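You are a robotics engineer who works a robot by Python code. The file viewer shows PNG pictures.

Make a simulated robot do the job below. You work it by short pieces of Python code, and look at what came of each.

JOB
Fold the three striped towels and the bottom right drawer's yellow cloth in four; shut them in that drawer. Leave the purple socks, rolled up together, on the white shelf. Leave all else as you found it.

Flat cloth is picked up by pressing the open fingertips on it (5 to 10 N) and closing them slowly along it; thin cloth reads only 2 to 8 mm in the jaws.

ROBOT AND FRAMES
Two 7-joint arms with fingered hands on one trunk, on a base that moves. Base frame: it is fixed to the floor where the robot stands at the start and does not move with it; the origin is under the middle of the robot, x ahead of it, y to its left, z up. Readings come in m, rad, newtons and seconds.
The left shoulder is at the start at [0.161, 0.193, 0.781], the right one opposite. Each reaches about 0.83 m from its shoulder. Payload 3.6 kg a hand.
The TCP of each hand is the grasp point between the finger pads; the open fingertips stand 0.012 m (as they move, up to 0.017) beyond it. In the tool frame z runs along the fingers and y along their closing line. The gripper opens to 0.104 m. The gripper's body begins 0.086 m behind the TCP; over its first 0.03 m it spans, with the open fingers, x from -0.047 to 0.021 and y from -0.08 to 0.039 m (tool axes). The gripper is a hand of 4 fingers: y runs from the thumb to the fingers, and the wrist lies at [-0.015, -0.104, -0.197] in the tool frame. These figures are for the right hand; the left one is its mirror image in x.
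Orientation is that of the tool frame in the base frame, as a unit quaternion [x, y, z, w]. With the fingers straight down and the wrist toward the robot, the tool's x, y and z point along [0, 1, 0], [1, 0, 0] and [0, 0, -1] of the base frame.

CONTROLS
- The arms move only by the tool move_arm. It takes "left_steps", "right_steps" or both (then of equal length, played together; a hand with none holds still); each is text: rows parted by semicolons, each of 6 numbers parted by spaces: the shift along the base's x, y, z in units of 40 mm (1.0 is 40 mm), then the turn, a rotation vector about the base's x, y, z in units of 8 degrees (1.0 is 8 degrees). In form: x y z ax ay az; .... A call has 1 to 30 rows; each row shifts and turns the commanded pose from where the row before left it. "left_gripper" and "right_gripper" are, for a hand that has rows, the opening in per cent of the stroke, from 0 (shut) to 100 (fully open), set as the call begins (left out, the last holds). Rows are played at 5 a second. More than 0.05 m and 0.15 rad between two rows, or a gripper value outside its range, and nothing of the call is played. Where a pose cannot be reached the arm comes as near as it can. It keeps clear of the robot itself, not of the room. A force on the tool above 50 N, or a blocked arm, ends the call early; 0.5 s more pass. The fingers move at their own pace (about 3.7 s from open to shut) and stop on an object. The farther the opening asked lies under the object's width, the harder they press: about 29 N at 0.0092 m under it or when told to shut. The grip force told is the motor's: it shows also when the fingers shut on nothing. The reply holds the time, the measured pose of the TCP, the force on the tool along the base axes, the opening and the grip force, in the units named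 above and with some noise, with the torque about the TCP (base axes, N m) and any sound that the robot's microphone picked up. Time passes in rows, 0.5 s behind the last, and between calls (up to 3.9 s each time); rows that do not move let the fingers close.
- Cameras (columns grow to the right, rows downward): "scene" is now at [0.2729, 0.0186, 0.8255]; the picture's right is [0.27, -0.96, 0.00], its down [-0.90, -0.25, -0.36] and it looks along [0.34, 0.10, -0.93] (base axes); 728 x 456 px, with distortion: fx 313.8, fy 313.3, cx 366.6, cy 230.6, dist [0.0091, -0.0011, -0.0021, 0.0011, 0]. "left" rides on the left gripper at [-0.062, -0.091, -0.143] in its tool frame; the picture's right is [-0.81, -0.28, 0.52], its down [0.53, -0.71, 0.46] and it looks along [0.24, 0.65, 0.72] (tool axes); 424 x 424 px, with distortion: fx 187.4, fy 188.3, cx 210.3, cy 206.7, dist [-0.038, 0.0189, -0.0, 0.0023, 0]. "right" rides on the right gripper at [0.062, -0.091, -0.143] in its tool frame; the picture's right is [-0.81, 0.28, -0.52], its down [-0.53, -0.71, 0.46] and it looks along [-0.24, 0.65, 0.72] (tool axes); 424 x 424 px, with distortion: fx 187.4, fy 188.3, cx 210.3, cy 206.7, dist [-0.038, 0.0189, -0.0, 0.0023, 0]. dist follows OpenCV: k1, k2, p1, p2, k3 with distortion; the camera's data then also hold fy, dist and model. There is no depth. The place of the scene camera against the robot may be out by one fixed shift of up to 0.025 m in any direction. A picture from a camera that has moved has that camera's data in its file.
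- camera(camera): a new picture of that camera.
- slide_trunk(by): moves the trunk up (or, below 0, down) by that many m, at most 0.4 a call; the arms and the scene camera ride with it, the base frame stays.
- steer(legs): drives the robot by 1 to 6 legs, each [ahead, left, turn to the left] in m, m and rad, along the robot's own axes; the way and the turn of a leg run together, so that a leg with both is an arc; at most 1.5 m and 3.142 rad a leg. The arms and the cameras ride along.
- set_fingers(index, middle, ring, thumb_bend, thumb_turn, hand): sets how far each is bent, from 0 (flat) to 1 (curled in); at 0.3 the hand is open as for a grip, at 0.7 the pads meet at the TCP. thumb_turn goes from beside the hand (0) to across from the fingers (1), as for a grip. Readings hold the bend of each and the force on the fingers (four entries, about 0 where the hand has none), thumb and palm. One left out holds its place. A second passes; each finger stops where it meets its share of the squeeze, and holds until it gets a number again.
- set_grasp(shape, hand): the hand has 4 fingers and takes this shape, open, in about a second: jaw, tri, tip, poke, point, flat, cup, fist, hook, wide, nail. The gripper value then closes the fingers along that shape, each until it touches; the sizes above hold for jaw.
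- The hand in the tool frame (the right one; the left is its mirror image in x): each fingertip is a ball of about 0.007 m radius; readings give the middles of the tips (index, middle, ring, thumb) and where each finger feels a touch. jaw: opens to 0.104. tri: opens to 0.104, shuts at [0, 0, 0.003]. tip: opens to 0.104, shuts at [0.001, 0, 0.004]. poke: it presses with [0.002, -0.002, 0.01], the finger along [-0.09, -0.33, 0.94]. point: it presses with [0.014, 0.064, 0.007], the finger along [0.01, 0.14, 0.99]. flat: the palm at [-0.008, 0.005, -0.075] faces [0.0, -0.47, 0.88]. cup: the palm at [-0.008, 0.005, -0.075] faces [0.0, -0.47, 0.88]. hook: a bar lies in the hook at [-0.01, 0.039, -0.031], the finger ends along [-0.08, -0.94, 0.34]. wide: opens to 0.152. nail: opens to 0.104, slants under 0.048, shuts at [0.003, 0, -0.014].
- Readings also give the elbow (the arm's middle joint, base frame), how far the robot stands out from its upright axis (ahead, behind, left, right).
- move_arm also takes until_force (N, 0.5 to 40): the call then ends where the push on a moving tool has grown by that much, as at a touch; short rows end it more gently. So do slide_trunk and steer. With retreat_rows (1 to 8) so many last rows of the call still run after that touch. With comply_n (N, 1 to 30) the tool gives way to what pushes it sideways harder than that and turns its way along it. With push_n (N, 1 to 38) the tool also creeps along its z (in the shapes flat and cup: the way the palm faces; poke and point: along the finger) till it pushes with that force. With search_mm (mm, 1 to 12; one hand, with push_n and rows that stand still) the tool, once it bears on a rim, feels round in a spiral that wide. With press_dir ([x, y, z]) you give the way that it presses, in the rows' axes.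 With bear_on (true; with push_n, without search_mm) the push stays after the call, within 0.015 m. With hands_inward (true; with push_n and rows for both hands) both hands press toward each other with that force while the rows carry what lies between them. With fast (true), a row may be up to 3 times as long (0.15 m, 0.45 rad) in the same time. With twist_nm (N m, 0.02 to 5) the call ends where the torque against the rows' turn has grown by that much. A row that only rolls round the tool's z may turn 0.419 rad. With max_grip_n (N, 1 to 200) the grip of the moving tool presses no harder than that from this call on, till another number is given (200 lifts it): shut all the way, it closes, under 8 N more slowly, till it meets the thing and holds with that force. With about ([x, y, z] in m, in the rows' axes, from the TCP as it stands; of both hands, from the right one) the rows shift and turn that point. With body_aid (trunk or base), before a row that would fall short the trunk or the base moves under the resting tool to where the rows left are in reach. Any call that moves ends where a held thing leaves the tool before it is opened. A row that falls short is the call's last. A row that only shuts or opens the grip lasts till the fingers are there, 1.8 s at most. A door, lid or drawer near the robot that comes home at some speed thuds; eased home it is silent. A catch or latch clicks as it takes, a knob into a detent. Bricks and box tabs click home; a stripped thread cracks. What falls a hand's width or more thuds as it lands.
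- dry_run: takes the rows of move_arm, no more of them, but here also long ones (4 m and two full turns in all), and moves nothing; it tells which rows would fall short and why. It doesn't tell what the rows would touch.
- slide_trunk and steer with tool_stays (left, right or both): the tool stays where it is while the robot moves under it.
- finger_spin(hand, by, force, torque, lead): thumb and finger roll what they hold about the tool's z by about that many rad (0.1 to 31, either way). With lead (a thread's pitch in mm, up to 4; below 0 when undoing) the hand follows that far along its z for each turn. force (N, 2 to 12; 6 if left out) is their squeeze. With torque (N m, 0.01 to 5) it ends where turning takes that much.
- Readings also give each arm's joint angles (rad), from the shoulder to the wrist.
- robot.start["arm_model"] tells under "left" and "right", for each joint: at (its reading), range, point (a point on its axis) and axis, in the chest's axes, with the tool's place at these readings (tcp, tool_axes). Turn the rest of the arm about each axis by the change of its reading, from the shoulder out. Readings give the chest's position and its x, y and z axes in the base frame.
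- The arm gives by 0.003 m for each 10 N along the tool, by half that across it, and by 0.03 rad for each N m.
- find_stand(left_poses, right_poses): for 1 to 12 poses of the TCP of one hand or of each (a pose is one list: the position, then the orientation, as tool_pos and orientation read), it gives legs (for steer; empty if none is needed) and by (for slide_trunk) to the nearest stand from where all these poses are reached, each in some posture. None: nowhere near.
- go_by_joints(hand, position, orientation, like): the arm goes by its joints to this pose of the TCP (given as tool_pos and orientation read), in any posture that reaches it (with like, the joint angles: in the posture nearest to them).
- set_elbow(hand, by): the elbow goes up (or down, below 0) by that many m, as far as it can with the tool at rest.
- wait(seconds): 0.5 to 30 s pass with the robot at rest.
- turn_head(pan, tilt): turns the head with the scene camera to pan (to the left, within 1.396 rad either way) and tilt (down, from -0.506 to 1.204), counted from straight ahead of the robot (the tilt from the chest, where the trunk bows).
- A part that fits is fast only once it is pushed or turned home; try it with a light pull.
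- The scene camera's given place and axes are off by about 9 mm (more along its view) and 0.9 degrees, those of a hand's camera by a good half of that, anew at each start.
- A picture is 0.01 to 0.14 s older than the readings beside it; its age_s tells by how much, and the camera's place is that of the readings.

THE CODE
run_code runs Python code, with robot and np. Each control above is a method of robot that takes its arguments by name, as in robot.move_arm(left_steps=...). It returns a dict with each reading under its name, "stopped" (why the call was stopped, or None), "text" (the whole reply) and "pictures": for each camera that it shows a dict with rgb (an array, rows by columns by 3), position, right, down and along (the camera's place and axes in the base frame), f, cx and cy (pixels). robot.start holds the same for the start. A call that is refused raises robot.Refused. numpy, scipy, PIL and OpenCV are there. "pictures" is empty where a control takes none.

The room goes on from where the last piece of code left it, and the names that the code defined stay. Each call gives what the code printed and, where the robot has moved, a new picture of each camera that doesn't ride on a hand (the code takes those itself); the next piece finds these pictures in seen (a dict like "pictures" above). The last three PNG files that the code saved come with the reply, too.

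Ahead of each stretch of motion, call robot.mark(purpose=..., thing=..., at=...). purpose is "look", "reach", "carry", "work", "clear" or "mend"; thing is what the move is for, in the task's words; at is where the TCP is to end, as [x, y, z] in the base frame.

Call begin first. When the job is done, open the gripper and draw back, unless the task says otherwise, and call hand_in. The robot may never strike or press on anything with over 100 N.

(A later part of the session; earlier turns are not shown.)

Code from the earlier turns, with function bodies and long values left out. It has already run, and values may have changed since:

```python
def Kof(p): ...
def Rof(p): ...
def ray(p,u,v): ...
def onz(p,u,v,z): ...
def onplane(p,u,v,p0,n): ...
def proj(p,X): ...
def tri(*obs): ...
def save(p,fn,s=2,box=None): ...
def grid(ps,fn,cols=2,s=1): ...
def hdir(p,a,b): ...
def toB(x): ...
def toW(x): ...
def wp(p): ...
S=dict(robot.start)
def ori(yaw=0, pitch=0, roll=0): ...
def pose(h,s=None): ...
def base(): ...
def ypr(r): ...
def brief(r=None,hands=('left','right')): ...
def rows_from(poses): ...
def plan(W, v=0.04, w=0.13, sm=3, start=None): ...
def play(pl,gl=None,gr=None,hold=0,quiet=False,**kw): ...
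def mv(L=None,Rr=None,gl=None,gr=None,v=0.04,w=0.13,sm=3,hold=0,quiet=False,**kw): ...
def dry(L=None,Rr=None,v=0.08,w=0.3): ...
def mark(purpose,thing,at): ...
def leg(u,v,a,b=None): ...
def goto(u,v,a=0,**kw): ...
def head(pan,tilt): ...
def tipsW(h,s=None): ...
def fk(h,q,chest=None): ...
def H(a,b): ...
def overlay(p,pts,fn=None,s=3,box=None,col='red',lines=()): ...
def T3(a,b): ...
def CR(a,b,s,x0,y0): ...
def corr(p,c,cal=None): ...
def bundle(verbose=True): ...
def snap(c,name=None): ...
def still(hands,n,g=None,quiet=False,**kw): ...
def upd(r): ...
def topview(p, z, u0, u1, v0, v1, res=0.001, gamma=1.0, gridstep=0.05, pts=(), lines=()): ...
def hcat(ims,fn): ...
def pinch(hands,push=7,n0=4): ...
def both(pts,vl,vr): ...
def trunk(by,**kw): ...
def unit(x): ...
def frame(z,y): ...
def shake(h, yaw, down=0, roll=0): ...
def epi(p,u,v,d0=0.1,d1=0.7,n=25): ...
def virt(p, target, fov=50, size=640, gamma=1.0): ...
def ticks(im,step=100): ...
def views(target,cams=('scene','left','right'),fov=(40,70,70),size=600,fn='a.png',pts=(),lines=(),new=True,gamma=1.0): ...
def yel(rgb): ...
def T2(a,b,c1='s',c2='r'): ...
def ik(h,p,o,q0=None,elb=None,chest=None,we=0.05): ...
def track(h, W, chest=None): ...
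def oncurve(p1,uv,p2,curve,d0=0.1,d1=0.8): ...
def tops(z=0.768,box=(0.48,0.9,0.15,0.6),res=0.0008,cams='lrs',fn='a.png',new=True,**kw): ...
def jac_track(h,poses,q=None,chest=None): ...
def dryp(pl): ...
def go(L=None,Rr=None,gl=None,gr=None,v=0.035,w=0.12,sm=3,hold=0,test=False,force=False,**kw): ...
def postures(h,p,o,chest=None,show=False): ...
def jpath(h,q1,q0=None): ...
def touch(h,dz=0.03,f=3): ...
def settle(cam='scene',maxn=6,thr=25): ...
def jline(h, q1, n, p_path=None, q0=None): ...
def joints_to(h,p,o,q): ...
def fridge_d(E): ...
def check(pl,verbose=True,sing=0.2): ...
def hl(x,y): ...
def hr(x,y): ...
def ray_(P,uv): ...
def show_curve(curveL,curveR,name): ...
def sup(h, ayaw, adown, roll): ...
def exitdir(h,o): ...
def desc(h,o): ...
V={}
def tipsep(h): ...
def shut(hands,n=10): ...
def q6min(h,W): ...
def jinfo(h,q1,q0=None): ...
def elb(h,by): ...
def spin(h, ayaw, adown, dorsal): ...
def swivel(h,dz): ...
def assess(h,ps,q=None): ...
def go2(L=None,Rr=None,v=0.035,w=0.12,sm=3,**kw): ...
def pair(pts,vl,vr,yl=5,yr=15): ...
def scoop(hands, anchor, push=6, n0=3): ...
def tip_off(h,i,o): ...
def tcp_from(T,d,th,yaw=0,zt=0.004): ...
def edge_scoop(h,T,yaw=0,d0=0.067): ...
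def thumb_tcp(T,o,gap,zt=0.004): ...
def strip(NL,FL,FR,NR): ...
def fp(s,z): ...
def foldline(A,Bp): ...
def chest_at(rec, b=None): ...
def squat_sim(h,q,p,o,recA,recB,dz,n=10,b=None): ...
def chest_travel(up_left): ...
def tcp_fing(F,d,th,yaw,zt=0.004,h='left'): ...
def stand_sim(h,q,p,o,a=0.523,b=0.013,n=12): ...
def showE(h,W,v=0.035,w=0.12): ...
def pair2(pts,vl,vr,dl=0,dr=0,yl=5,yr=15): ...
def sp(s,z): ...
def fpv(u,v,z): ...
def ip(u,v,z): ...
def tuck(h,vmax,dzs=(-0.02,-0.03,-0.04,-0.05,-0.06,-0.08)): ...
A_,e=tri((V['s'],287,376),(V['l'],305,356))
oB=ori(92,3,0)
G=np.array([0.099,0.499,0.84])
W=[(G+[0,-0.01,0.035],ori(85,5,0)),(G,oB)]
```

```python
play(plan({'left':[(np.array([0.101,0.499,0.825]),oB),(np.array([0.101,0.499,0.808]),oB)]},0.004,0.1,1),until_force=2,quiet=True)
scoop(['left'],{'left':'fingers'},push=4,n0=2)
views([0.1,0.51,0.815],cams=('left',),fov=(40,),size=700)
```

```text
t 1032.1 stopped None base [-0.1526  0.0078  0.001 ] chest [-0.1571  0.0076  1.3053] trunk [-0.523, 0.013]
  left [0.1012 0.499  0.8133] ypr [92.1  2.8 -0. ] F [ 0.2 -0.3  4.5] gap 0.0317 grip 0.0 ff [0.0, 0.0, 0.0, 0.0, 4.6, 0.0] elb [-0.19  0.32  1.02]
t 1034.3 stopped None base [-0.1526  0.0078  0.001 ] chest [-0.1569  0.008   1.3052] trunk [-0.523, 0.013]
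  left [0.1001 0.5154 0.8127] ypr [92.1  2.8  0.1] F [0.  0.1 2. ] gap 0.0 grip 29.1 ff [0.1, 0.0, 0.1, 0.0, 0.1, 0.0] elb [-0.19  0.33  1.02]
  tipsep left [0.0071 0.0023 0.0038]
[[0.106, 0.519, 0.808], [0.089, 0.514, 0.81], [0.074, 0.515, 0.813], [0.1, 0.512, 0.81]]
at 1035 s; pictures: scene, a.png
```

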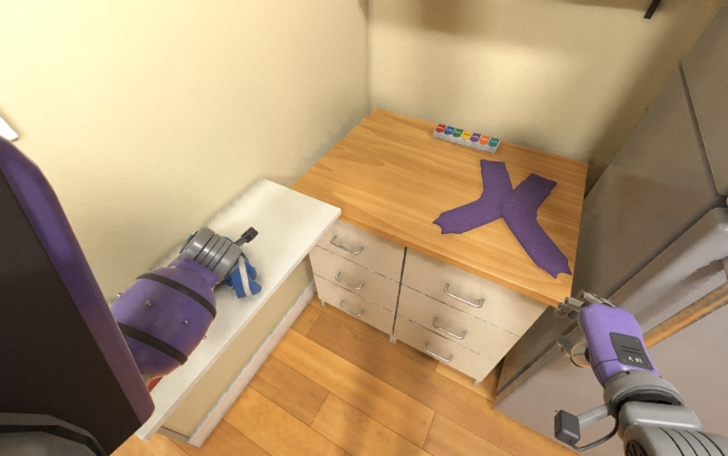

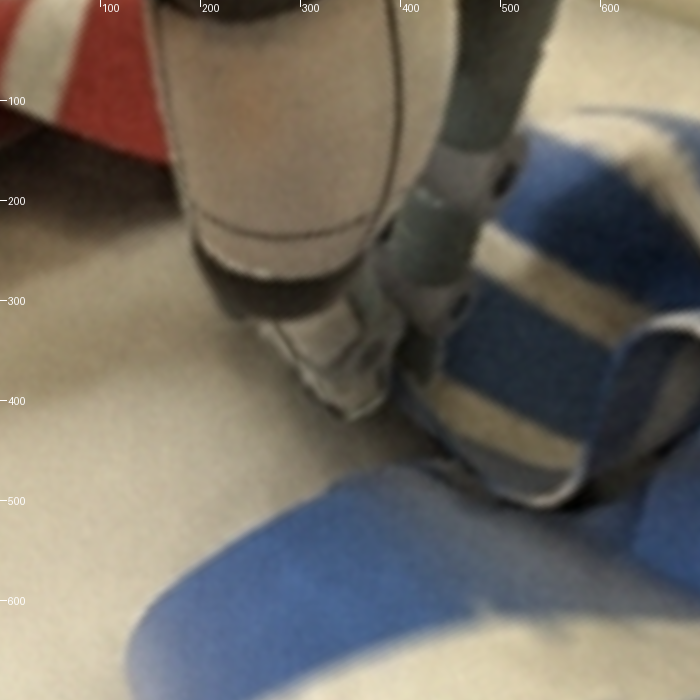

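```python
mark('carry','blue striped towel',(0.76,0.29,1.17))
go2(L=[((0.105,0.512,0.86),oB),((0.13,0.50,0.93),ori(80,3,0))],v=[0.012,0.022])
print(tipsep('left'))
views(pose('left')[0]-[0,0,0.04],cams=('scene','left'),fov=(30,70),size=640)
```

```text
l q [-0.09  0.53  0.37  2.1  -0.07 -1.73  1.18] |q6|>1.50 m j6 0.28 elb [-0.18  0.37  1.04] vmax 0.37 zmin 1.02 
t 1036.9 stopped None base [-0.1525  0.0078  0.001 ] chest [-0.1561  0.0081  1.3045] trunk [-0.523, 0.013]
  left [0.1301 0.4996 0.9295] ypr [80.2  3.3 -0.2] F [0.9 0.4 0. ] gap 0.0 grip 28.8 ff [0.0, 0.0, 0.0, 0.1, 0.0, 0.1] elb [-0.18  0.36  1.04]
[0.007  0.0022 0.0037]
at 1037 s; pictures: scene, a.png
```

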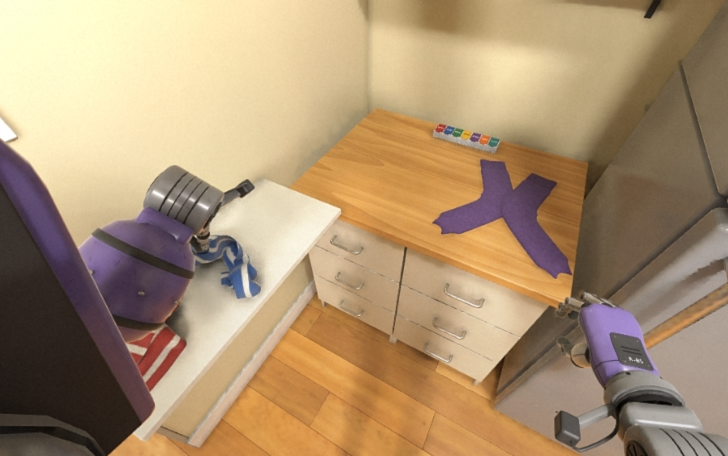

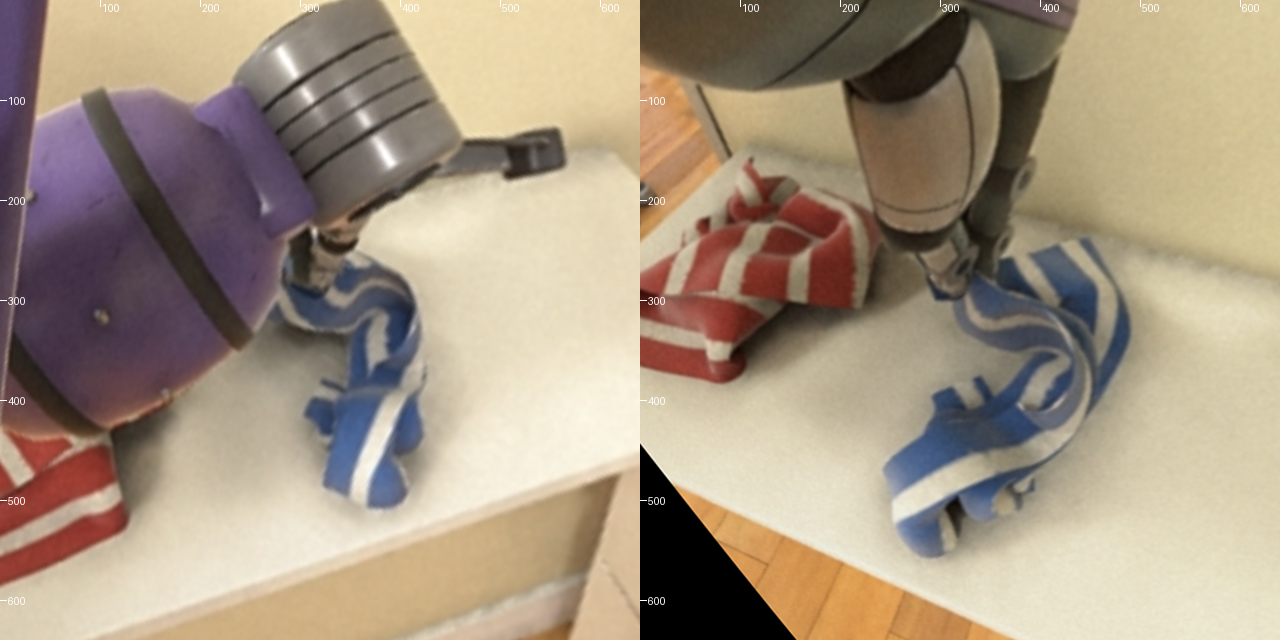

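```python
Lw=[((0.20,0.50,1.07),ori(55,10,0)),((0.32,0.43,1.20),ori(25,14,0)),((0.42,0.16,1.195),ori(10,5,0))]
Rw=[((0.29,-0.10,0.95),ori(15,35,0)),((0.30,-0.08,0.98),shake('right',18,40,40)),((0.30,-0.06,1.01),shake('right',28,25,8))]
go2(L=Lw,Rr=Rw,v=0.025,gr=35)
print(tipsep('left'))
if 'leant' not in S['text']:
    goto(0.184,0.165,0.0); head(0.15,0.85)
```

```text
l q [ 1.28  0.36 -0.56  1.68  0.41 -1.86  0.68] |q6|>1.73 m j6 0.12 elb [0.14 0.3  1.19] vmax 0.46 zmin 1.04 
  r q [-0.15 -0.4  -0.19  2.12 -0.69 -0.52  1.44] |q6|>0.40 m j2 0.00 elb [-0.2  -0.06  1.02] fr 0.29 
t 1043.9 stopped None base [-0.1526  0.0078  0.001 ] chest [-0.1566  0.0082  1.3051] trunk [-0.523, 0.013]
  left [0.4199 0.1599 1.1953] ypr [ 9.9  4.9 -0.3] F [ 0.6  0.1 -0.5] gap 0.0 grip 28.8 ff [0.0, 0.0, 0.0, 0.1, 0.1, 0.0] elb [0.14 0.29 1.19]
  right [ 0.2997 -0.06    1.0097] ypr [-44.2  16.1  63.7] F [-1.8  0.9  2.2] gap 0.0364 grip 0.0 ff [0.0, 0.0, 0.0, 0.0, 0.1, 0.1] elb [-0.13 -0.24  0.99]
[0.005  0.001  0.0014]
t 1046.8 stopped None base [ 0.1871  0.1649 -0.004 ] chest [0.1824 0.1645 1.3051] trunk [-0.523, 0.013]
  left [0.7601 0.3105 1.195 ] ypr [ 9.5  4.9 -0.3] F [ 0.6  0.2 -0.2] gap 0.0 grip 29.0 ff [0.0, 0.0, 0.0, 0.0, 0.0, 0.0] elb [0.48 0.45 1.19]
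  right [0.6379 0.0922 1.0093] ypr [-44.3  16.4  63.7] F [-1.4  1.1  1.9] gap 0.0364 grip 0.0 ff [0.0, 0.0, 0.0, 0.0, 0.0, 0.0] elb [ 0.2  -0.08  0.99]
at 1048 s; pictures: scene
```

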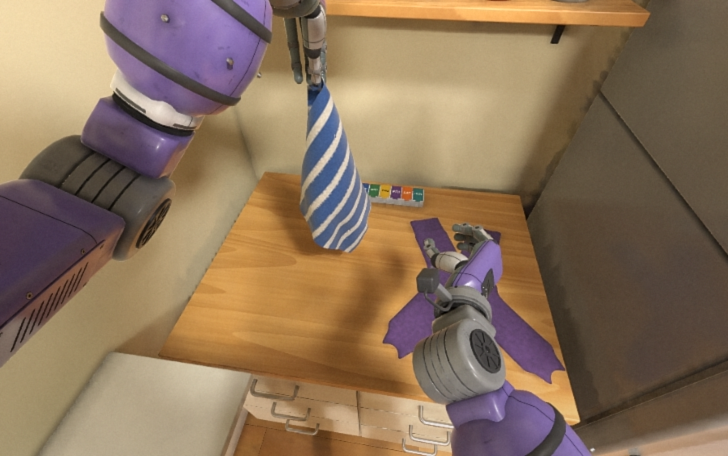

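```python
settle(maxn=4)
print(tipsep('left'))
views((0.76,0.30,1.02),cams=('scene','left','right'),fov=(46,90,70),size=640,gamma=0.9)
views(pose('left')[0],cams=('scene','left'),fov=(12,30),size=500,fn='b.png',new=False,gamma=0.8)
```

```text
moving px 4370
moving px 2418
moving px 50
moving px 3051
[0.005  0.001  0.0014]
at 1055 s; pictures: scene, a.png, b.png
```

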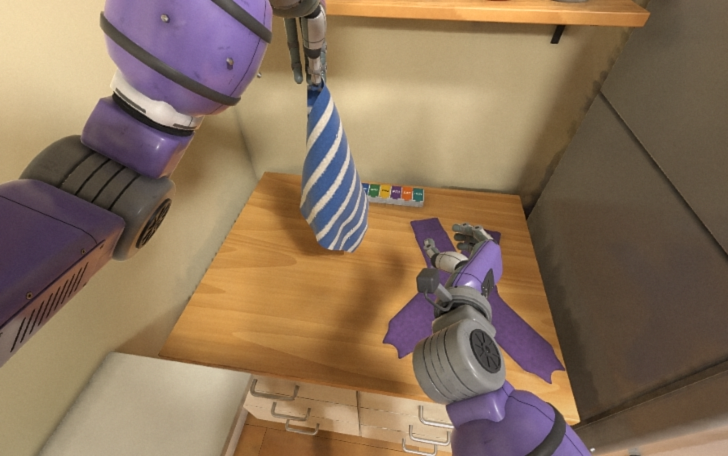

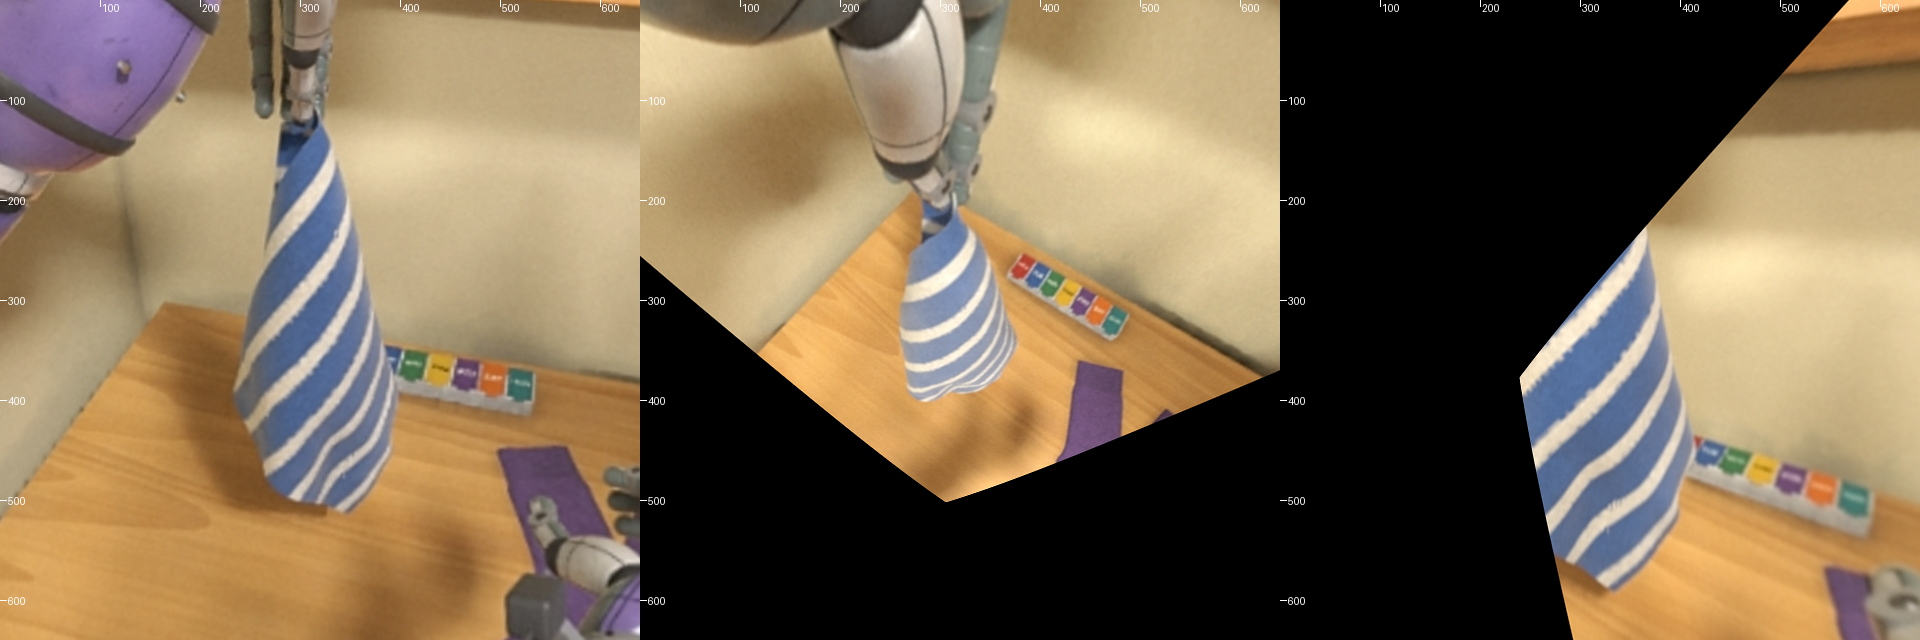

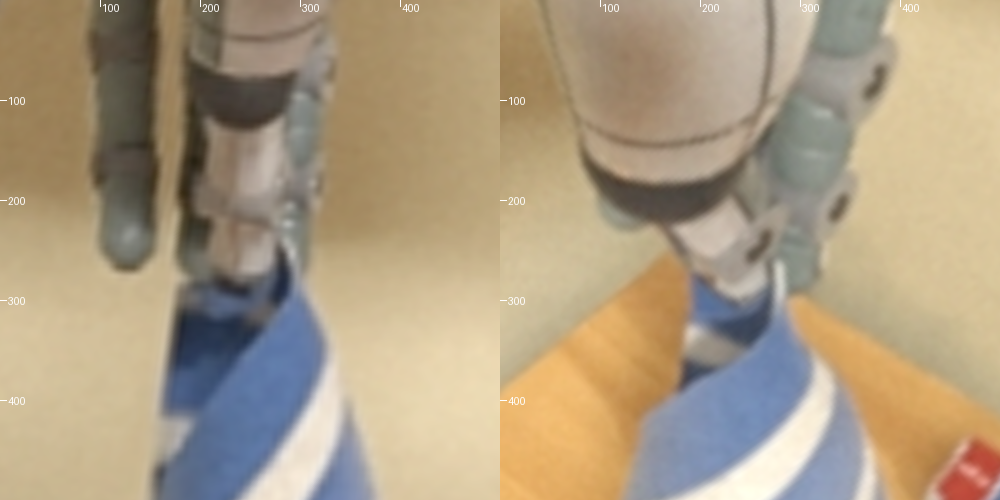

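```python
mark('work','blue striped towel: turn the side corner to the right hand',(0.77,0.29,1.18))
W=dict(L=[((0.77,0.29,1.18),ori(40,-14,10))],Rr=[((0.645,0.16,0.98),shake('right',22,25,6))])
if go(**W,w=0.07,test=True):
    go(**W,w=0.07)
    if 'leant' not in S['text']:
        upd(robot.wait(seconds=2)); views((0.76,0.28,0.98),cams=('scene','left','right'),fov=(40,70,60),size=640,gamma=0.9)
```

```text
l q [ 1.69  0.18 -1.02  0.94  0.71 -2.    1.15] |q6|>1.87 m j6 0.00 elb [0.52 0.39 1.3 ] vmax 0.45 zmin 1.19 
  r q [ 0.16 -0.01 -0.73  1.85 -1.13 -1.14  2.33] |q6|>1.07 m j2 0.39 elb [ 0.22 -0.    0.99] fr 0.26 
test True True
  l q [ 1.69  0.18 -1.02  0.94  0.71 -2.    1.15] |q6|>1.87 m j6 0.00 elb [0.52 0.39 1.3 ] vmax 0.45 zmin 1.19 
  r q [ 0.16 -0.01 -0.73  1.85 -1.13 -1.14  2.33] |q6|>1.07 m j2 0.39 elb [ 0.22 -0.    0.99] fr 0.26 
t 1057.3 stopped None base [ 0.1874  0.165  -0.004 ] chest [0.1818 0.1644 1.3053] trunk [-0.523, 0.013]
  left [0.7702 0.29   1.1807] ypr [ 39.8 -13.9  10.1] F [-0.   0.5 -0.6] gap 0.0 grip 29.2 ff [0.0, 0.1, 0.0, 0.0, 0.0, 0.1] elb [0.52 0.38 1.3 ]
  right [0.6448 0.1601 0.9794] ypr [-53.7  12.9  64.3] F [-1.   0.7  2.1] gap 0.0364 grip 0.0 ff [0.0, 0.0, 0.0, 0.1, 0.0, 0.0] elb [ 0.24 -0.03  0.99]
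at 1060 s; pictures: scene, a.png
```

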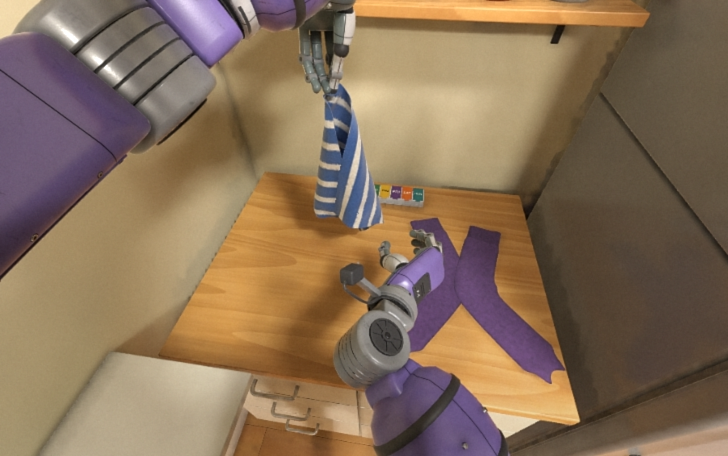

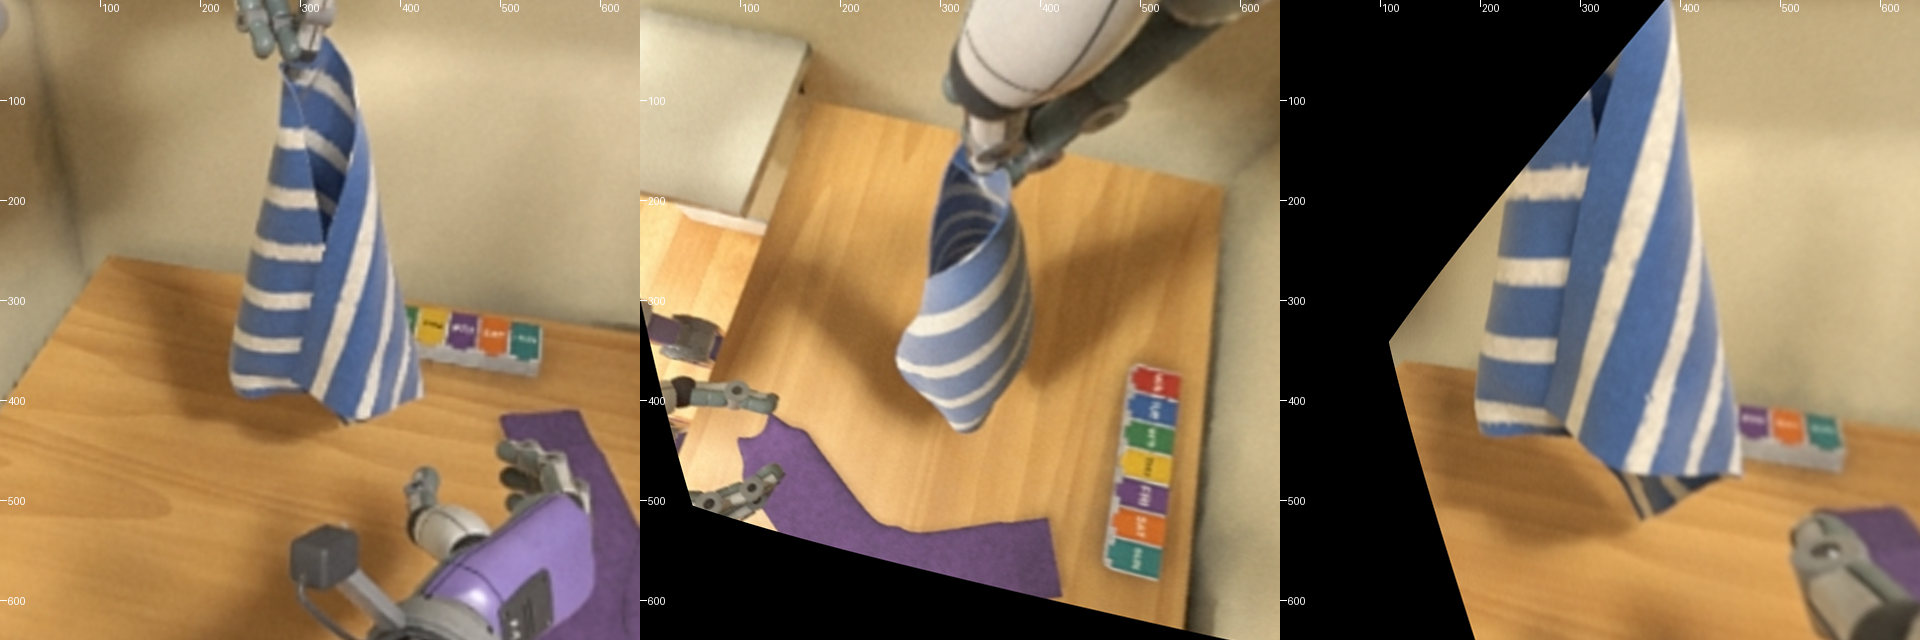

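```python
C,e=tri((V['s'],295,383),(V['r'],265,408)); print(C,e)
print('stripe1',tri((V['s'],316,397),(V['l'],268,337),(V['r'],293,432)))
print('stripe2',tri((V['s'],362,417),(V['l'],275,392),(V['r'],357,472)))
for pos,(y_,p_,r_) in [((0.72,0.27,1.17),(48,-28,10)),((0.70,0.27,1.16),(60,-28,10)),((0.70,0.27,1.16),(75,-25,10)),((0.70,0.27,1.16),(90,-25,10))]:
    print(y_,p_,go(L=[(pos,ori(y_,p_,r_))],test=True))
```

```text
[0.7154 0.2903 0.9549] [0.0034, 0.0034]
stripe1 (array([0.7171, 0.2727, 0.9423]), [0.002, 0.0078, 0.008])
stripe2 (array([0.7315, 0.2392, 0.9145]), [0.0027, 0.0157, 0.0137])
  l q [ 1.78  0.29 -1.29  1.02  1.26 -2.01  1.49] |q6|>1.99 m j6 0.00 elb [0.51 0.42 1.32] vmax 0.42 zmin 1.30 
test True True
48 -28 True
  l q [ 1.79  0.37 -1.36  1.16  1.4  -2.    1.8 ] |q6|>1.98 m j6 0.00 elb [0.5  0.44 1.32] vmax 0.44 zmin 1.30 
test True True
60 -28 True
  l q [ 1.83  0.36 -1.44  1.16  1.48 -2.    2.07] |q6|>1.98 m j6 0.00 elb [0.5  0.44 1.33] vmax 0.44 zmin 1.30 
test True True
75 -25 True
  l q [ 1.85  0.37 -1.47  1.14  1.57 -2.    2.33] |q6|>1.99 m j6 0.00 elb [0.5  0.44 1.33] vmax 0.44 zmin 1.30 
test True True
90 -25 True
at 1060 s; pictures: scene
```

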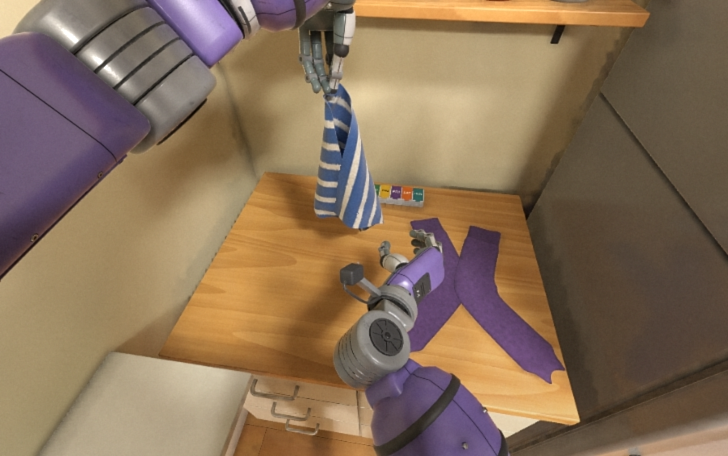

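```python
go(L=[((0.725,0.28,1.175),ori(72,-27,10))],w=0.06,v=0.01)
if 'leant' not in S['text']:
    upd(robot.wait(seconds=2)); views((0.72,0.26,0.98),cams=('scene','left','right'),fov=(40,70,64),size=640,gamma=0.9)
    print(tipsep('left'))
```

```text
l q [ 1.85  0.3  -1.41  0.96  1.42 -2.01  1.87] |q6|>2.00 m j6 0.00 elb [0.51 0.42 1.34] vmax 0.42 zmin 1.30 
t 1063.2 stopped None base [ 0.1874  0.165  -0.004 ] chest [0.1821 0.1645 1.3051] trunk [-0.523, 0.013]
  left [0.7248 0.2791 1.1748] ypr [ 72.1 -27.2  10.1] F [-0.6 -0.  -1.3] gap 0.0 grip 29.4 ff [0.1, 0.1, 0.0, 0.0, 0.0, 0.0] elb [0.51 0.42 1.34]
[0.0061 0.0007 0.0011]
at 1065 s; pictures: scene, a.png
```

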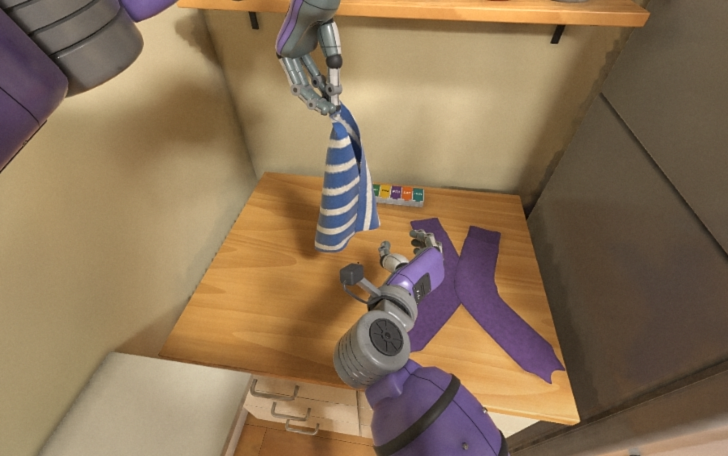

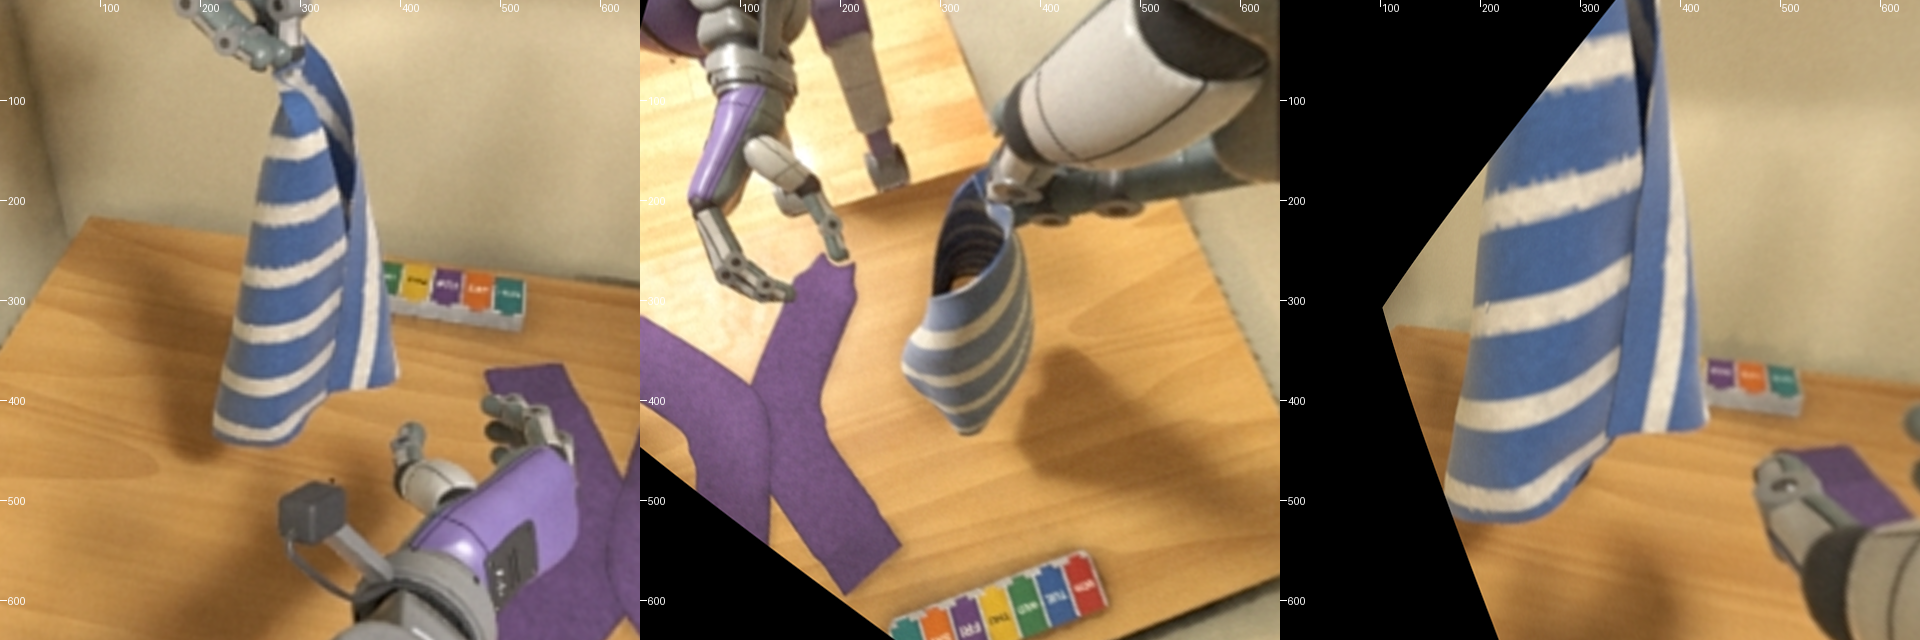

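```python
C,e=tri((V['s'],328,393),(V['r'],330,437)); print(C,e)
print('stripe1',tri((V['s'],358,390),(V['r'],377,431)), tri((V['s'],358,390),(V['l'],268,352)),tri((V['r'],377,431),(V['l'],268,352)))
edgeR=[(330,437),(340,345),(350,258),(362,160),(370,90),(376,20)]
for px in [(335,340),(343,275),(350,210),(355,150)]: print(px,[np.round(x[0],3) for x in oncurve(V['s'],px,V['r'],edgeR)])
print('ringhem',tri((V['s'],255,445),(V['r'],215,521)),tri((V['s'],305,428),(V['r'],292,488)))
for pos,(y_,p_,r_) in [((0.725,0.28,1.175),(110,-27,10)),((0.71,0.28,1.175),(125,-27,10))]:
    print(y_,p_,go(L=[(pos,ori(y_,p_,r_))],test=True))
```

```text
[0.7026 0.2505 0.926 ] [0.0004, 0.0004]
stripe1 (array([0.7044, 0.2288, 0.9322]), [0.0002, 0.0002]) (array([0.7179, 0.2209, 0.919 ]), [0.01, 0.01]) (array([0.719 , 0.2205, 0.9213]), [0.0093, 0.0093])
(335, 340) [array([0.662, 0.238, 1.022]), array([0.671, 0.24 , 1.013]), array([0.653, 0.236, 1.031]), array([0.68 , 0.242, 1.003]), array([0.69 , 0.243, 0.993]), array([0.644, 0.235, 1.041]), array([0.698, 0.245, 0.985]), array([0.709, 0.247, 0.974]), array([0.717, 0.248, 0.966]), array([0.635, 0.233, 1.049]), array([0.727, 0.25 , 0.955]), array([0.738, 0.252, 0.944]), array([0.746, 0.254, 0.936]), array([0.755, 0.256, 0.926]), array([0.764, 0.257, 0.917]), array([0.774, 0.259, 0.907]), array([0.786, 0.261, 0.894]), array([0.799, 0.264, 0.882]), array([0.813, 0.266, 0.867]), array([0.829, 0.269, 0.851]), array([0.837, 0.271, 0.843]), array([0.846, 0.273, 0.833])]
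(343, 275) [array([0.687, 0.239, 1.052]), array([0.697, 0.24 , 1.044]), array([0.677, 0.237, 1.061]), array([0.706, 0.242, 1.036]), array([0.714, 0.244, 1.028]), array([0.664, 0.235, 1.073]), array([0.724, 0.245, 1.019]), array([0.733, 0.247, 1.011]), array([0.654, 0.233, 1.081]), array([0.743, 0.249, 1.003]), array([0.644, 0.231, 1.09 ]), array([0.752, 0.25 , 0.995]), array([0.762, 0.252, 0.986]), array([0.771, 0.254, 0.978]), array([0.78 , 0.255, 0.97 ]), array([0.79 , 0.257, 0.961]), array([0.802, 0.259, 0.951]), array([0.813, 0.261, 0.941]), array([0.822, 0.263, 0.933]), array([0.832, 0.264, 0.924]), array([0.842, 0.266, 0.915]), array([0.853, 0.268, 0.906]), array([0.865, 0.27 , 0.895]), array([0.877, 0.272, 0.884]), array([0.892, 0.275, 0.872])]
(350, 210) [array([0.737, 0.244, 1.062]), array([0.728, 0.243, 1.07 ]), array([0.747, 0.246, 1.055]), array([0.718, 0.241, 1.077]), array([0.69 , 0.236, 1.098]), array([0.704, 0.238, 1.088]), array([0.757, 0.247, 1.047]), array([0.767, 0.249, 1.04 ]), array([0.776, 0.251, 1.033]), array([0.786, 0.252, 1.026]), array([0.797, 0.254, 1.017]), array([0.808, 0.256, 1.008]), array([0.818, 0.258, 1.001]), array([0.828, 0.26 , 0.993]), array([0.84 , 0.262, 0.984]), array([0.852, 0.264, 0.975]), array([0.861, 0.265, 0.968]), array([0.871, 0.267, 0.961]), array([0.881, 0.269, 0.953]), array([0.892, 0.27 , 0.945]), array([0.902, 0.272, 0.938]), array([0.913, 0.274, 0.929]), array([0.925, 0.276, 0.92 ])]
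(355, 150) [array([0.837, 0.259, 1.041]), array([0.848, 0.261, 1.034]), array([0.827, 0.257, 1.048]), array([0.858, 0.262, 1.027]), array([0.817, 0.255, 1.055]), array([0.869, 0.264, 1.02 ]), array([0.803, 0.253, 1.063]), array([0.88 , 0.266, 1.013]), array([0.893, 0.268, 1.004]), array([0.793, 0.251, 1.07 ]), array([0.782, 0.25 , 1.077]), array([0.906, 0.27 , 0.996]), array([0.769, 0.247, 1.086]), array([0.757, 0.245, 1.094]), array([0.92 , 0.272, 0.986]), array([0.931, 0.274, 0.979]), array([0.942, 0.276, 0.972]), array([0.954, 0.278, 0.964])]
ringhem (array([0.6605, 0.2938, 0.9063]), [0.0011, 0.0011]) (array([0.6699, 0.2602, 0.9233]), [0.0008, 0.0008])
  l q [ 1.87  0.34 -1.46  0.96  1.63 -2.    2.56] |q6|>2.00 m j6 0.00 elb [0.5  0.43 1.34] vmax 0.43 zmin 1.34 
test True True
110 -27 True
  l q [ 1.86  0.41 -1.43  1.11  1.72 -1.99  2.92] |q6|>1.99 m j6 0.01 elb [0.5  0.45 1.34] vmax 0.45 zmin 1.34 
test True True
125 -27 True
at 1065 s; pictures: scene
```

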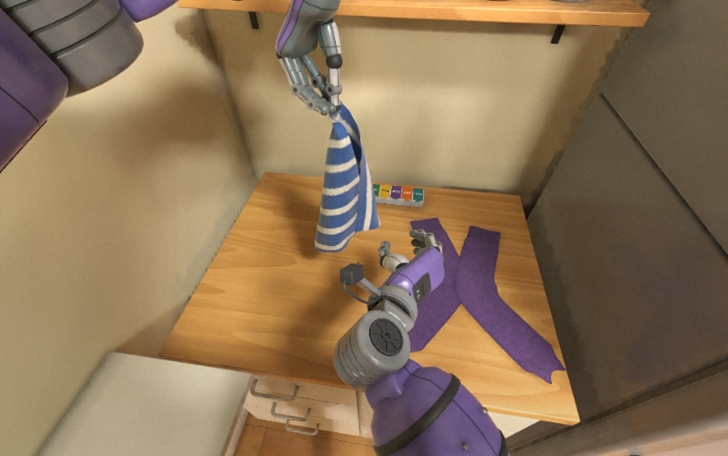

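```python
for y_,p_,r_ in [(70,-55,10),(60,-52,10),(45,-50,10)]:
    print(y_,p_,go(L=[((0.71,0.27,1.165),ori(y_,p_,r_))],test=True))
W=[((0.71,0.27,1.165),ori(66,-55,10))]
if go(L=W,test=True):
    go(L=W,w=0.06,v=0.01)
    if 'leant' not in S['text']:
        upd(robot.wait(seconds=2)); views((0.72,0.26,0.98),cams=('scene','left','right'),fov=(40,70,64),size=640,gamma=0.9)
        print(tipsep('left'))
```

```text
l q [ 1.71  0.43 -1.22  0.92  1.69 -1.93  1.82] |q6|>1.93 m j6 0.01 elb [0.5  0.46 1.3 ] vmax 0.46 zmin 1.30 
test True True
70 -55 True
  l q [ 1.75  0.35 -1.27  0.81  1.64 -1.97  1.6 ] |q6|>1.97 m j6 0.01 elb [0.51 0.44 1.31] vmax 0.44 zmin 1.31 
test True True
60 -52 True
  l q [ 1.8   0.24 -1.34  0.66  1.57 -1.99  1.27] |q6|>1.98 m j6 0.01 elb [0.51 0.4  1.32] vmax 0.42 zmin 1.32 
test True True
45 -50 True
  l q [ 1.72  0.4  -1.23  0.86  1.68 -1.95  1.73] |q6|>1.95 m j6 0.01 elb [0.5  0.45 1.3 ] vmax 0.45 zmin 1.30 
test True True
  l q [ 1.72  0.4  -1.23  0.86  1.68 -1.95  1.73] |q6|>1.95 m j6 0.01 elb [0.5  0.45 1.3 ] vmax 0.45 zmin 1.30 
t 1067.7 stopped None base [ 0.1874  0.165  -0.004 ] chest [0.1825 0.1645 1.3047] trunk [-0.523, 0.013]
  left [0.7104 0.2706 1.1656] ypr [ 66.1 -55.2   9.9] F [-1.4 -0.7 -1.8] gap 0.0 grip 29.3 ff [0.0, 0.0, 0.1, 0.0, 0.1, 0.0] elb [0.5  0.45 1.32]
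[0.0041 0.0008 0.    ]
at 1070 s; pictures: scene, a.png
```

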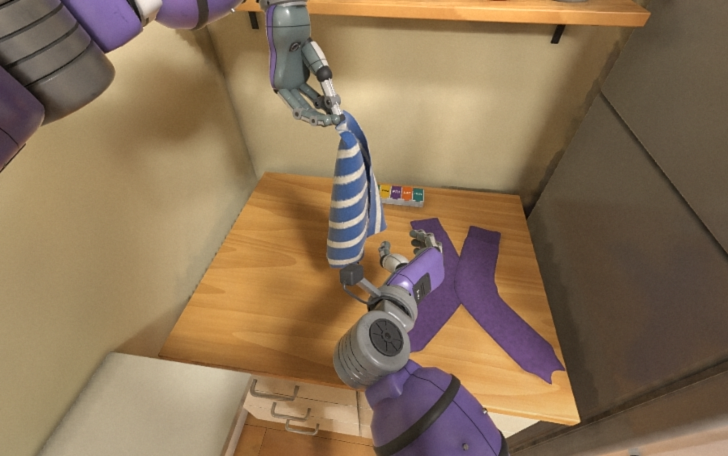

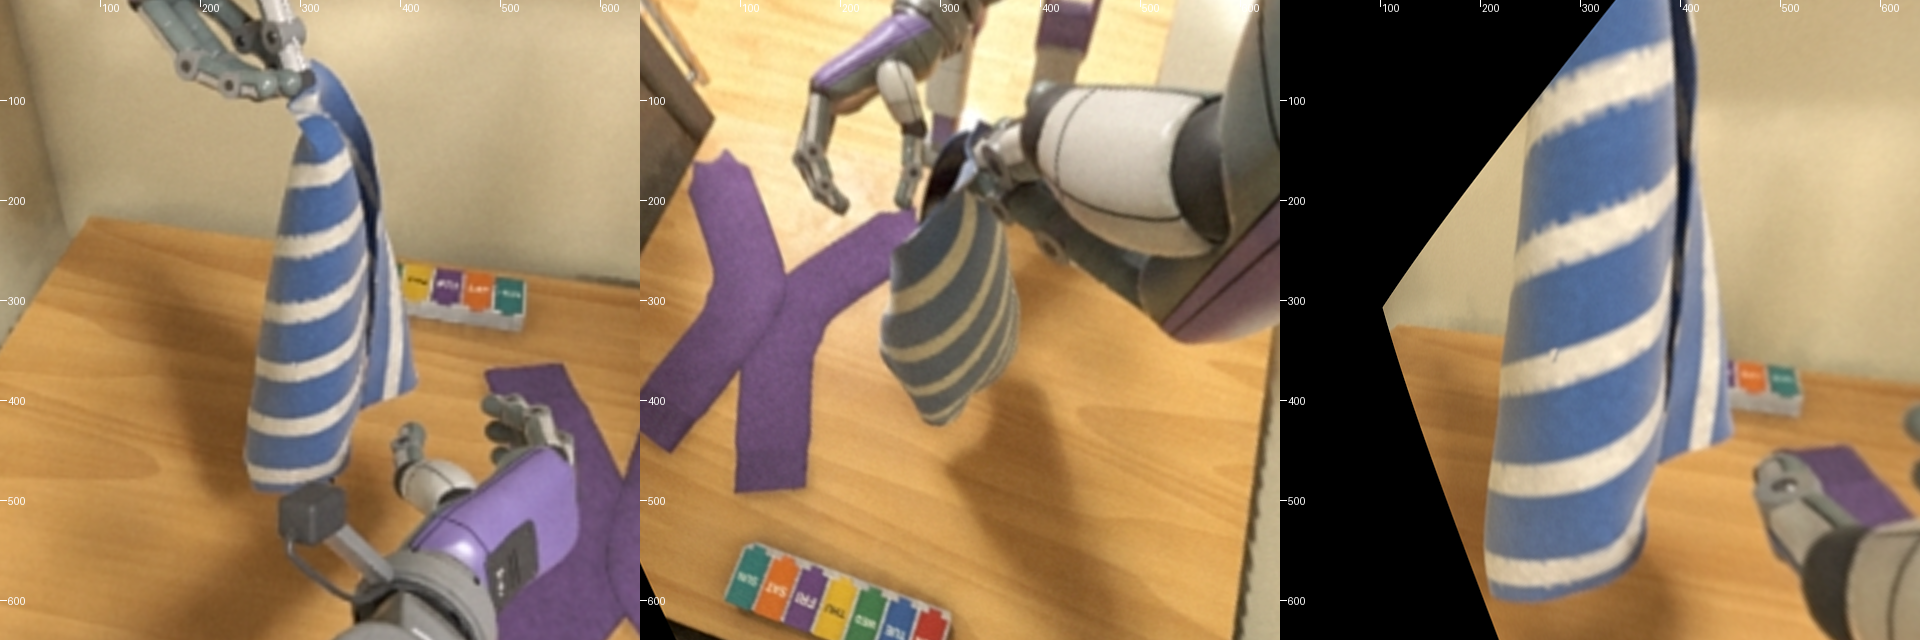

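```python
W=dict(L=[((0.725,0.275,1.175),ori(112,-50,10))],Rr=[((0.635,0.175,0.975),shake('right',22,25,6))])
if go(**W,test=True):
    go(**W,w=0.06,v=0.01)
    if 'leant' not in S['text']:
        upd(robot.wait(seconds=2)); views((0.72,0.25,0.98),cams=('scene','left','right'),fov=(34,60,55),size=640,gamma=0.9)
        print(tipsep('left'))
```

```text
l q [ 1.78  0.62 -1.35  1.28  1.79 -1.69  2.69] |q6|>1.69 m j6 0.12 elb [0.48 0.51 1.32] vmax 0.51 zmin 1.31 
  r q [ 0.22  0.03 -0.85  1.83 -1.12 -1.26  2.41] |q6|>1.24 m j2 0.43 elb [ 0.23 -0.02  0.99] fr 0.28 
test True True
  l q [ 1.78  0.62 -1.35  1.28  1.79 -1.69  2.69] |q6|>1.69 m j6 0.12 elb [0.48 0.51 1.32] vmax 0.51 zmin 1.31 
  r q [ 0.22  0.03 -0.85  1.83 -1.12 -1.26  2.41] |q6|>1.24 m j2 0.43 elb [ 0.23 -0.02  0.99] fr 0.28 
t 1073.5 stopped None base [ 0.1874  0.165  -0.004 ] chest [0.1822 0.1645 1.305 ] trunk [-0.523, 0.013]
  left [0.7247 0.2749 1.1745] ypr [112. -50.  10.] F [-0.7 -1.2 -1.2] gap 0.0 grip 20.3 ff [0.0, 0.1, 0.0, 0.0, 0.0, 0.0] elb [0.47 0.51 1.32]
  right [0.6356 0.1739 0.9751] ypr [-53.7  12.9  64.3] F [-1.4  0.3  1.8] gap 0.0364 grip 0.0 ff [0.0, 0.0, 0.0, 0.0, 0.0, 0.0] elb [ 0.25 -0.03  0.99]
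[0.0065 0.0057 0.0059]
at 1076 s; pictures: scene, a.png
```

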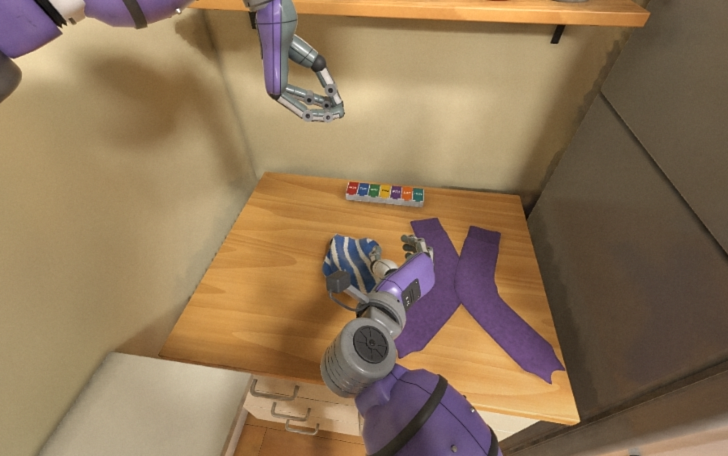

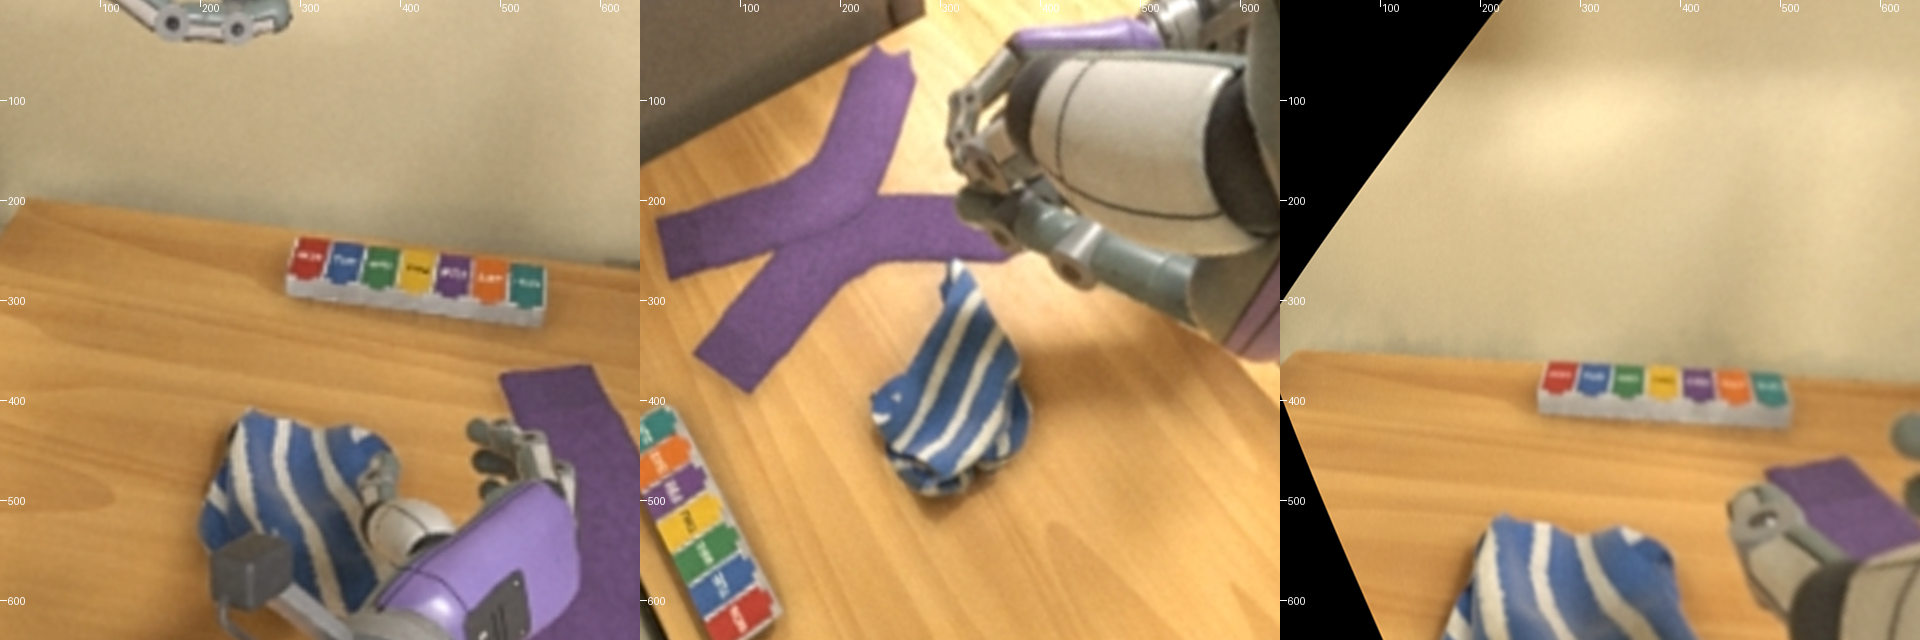

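```python
mark('mend','blue striped towel: pick it up again',(0.66,0.36,0.92))
Lw=[((0.70,0.33,1.10),ori(60,-15,5)),((0.67,0.38,1.0),ori(15,5,0))]
Rw=[((0.63,0.12,0.97),shake('right',20,40,40)),((0.63,0.07,0.95),ori(20,30,0))]
pl=plan({'left':Lw},0.035,0.12,3); print(assess('left',pl['left']))
go2(L=Lw,Rr=Rw,test=True)
```

```text
{'vmax': np.float64(0.5955615799443115), 'fr': np.float64(0.5190247054240933), 'q6': np.float64(1.2120946235034065), 'err': np.float64(0.00029856040762487826), 'q': array([ 1.7061,  0.9609, -1.9097,  2.041 ,  0.5948, -1.2121,  1.6557]), 'e': array([0.4055, 0.5956, 1.2834])}
  l q [ 1.71  0.96 -1.91  2.04  0.59 -1.21  1.66] |q6|>1.21 m j6 0.22 elb [0.41 0.6  1.28] vmax 0.60 zmin 1.28 ['WALL']
  r q [ 0.66  0.89 -1.15  2.11 -0.3  -0.79  1.28] |q6|>0.79 m j4 0.40 elb [ 0.31 -0.25  1.11] fr 0.09 ['FRIDGE']
test False True
at 1076 s; pictures: scene
```

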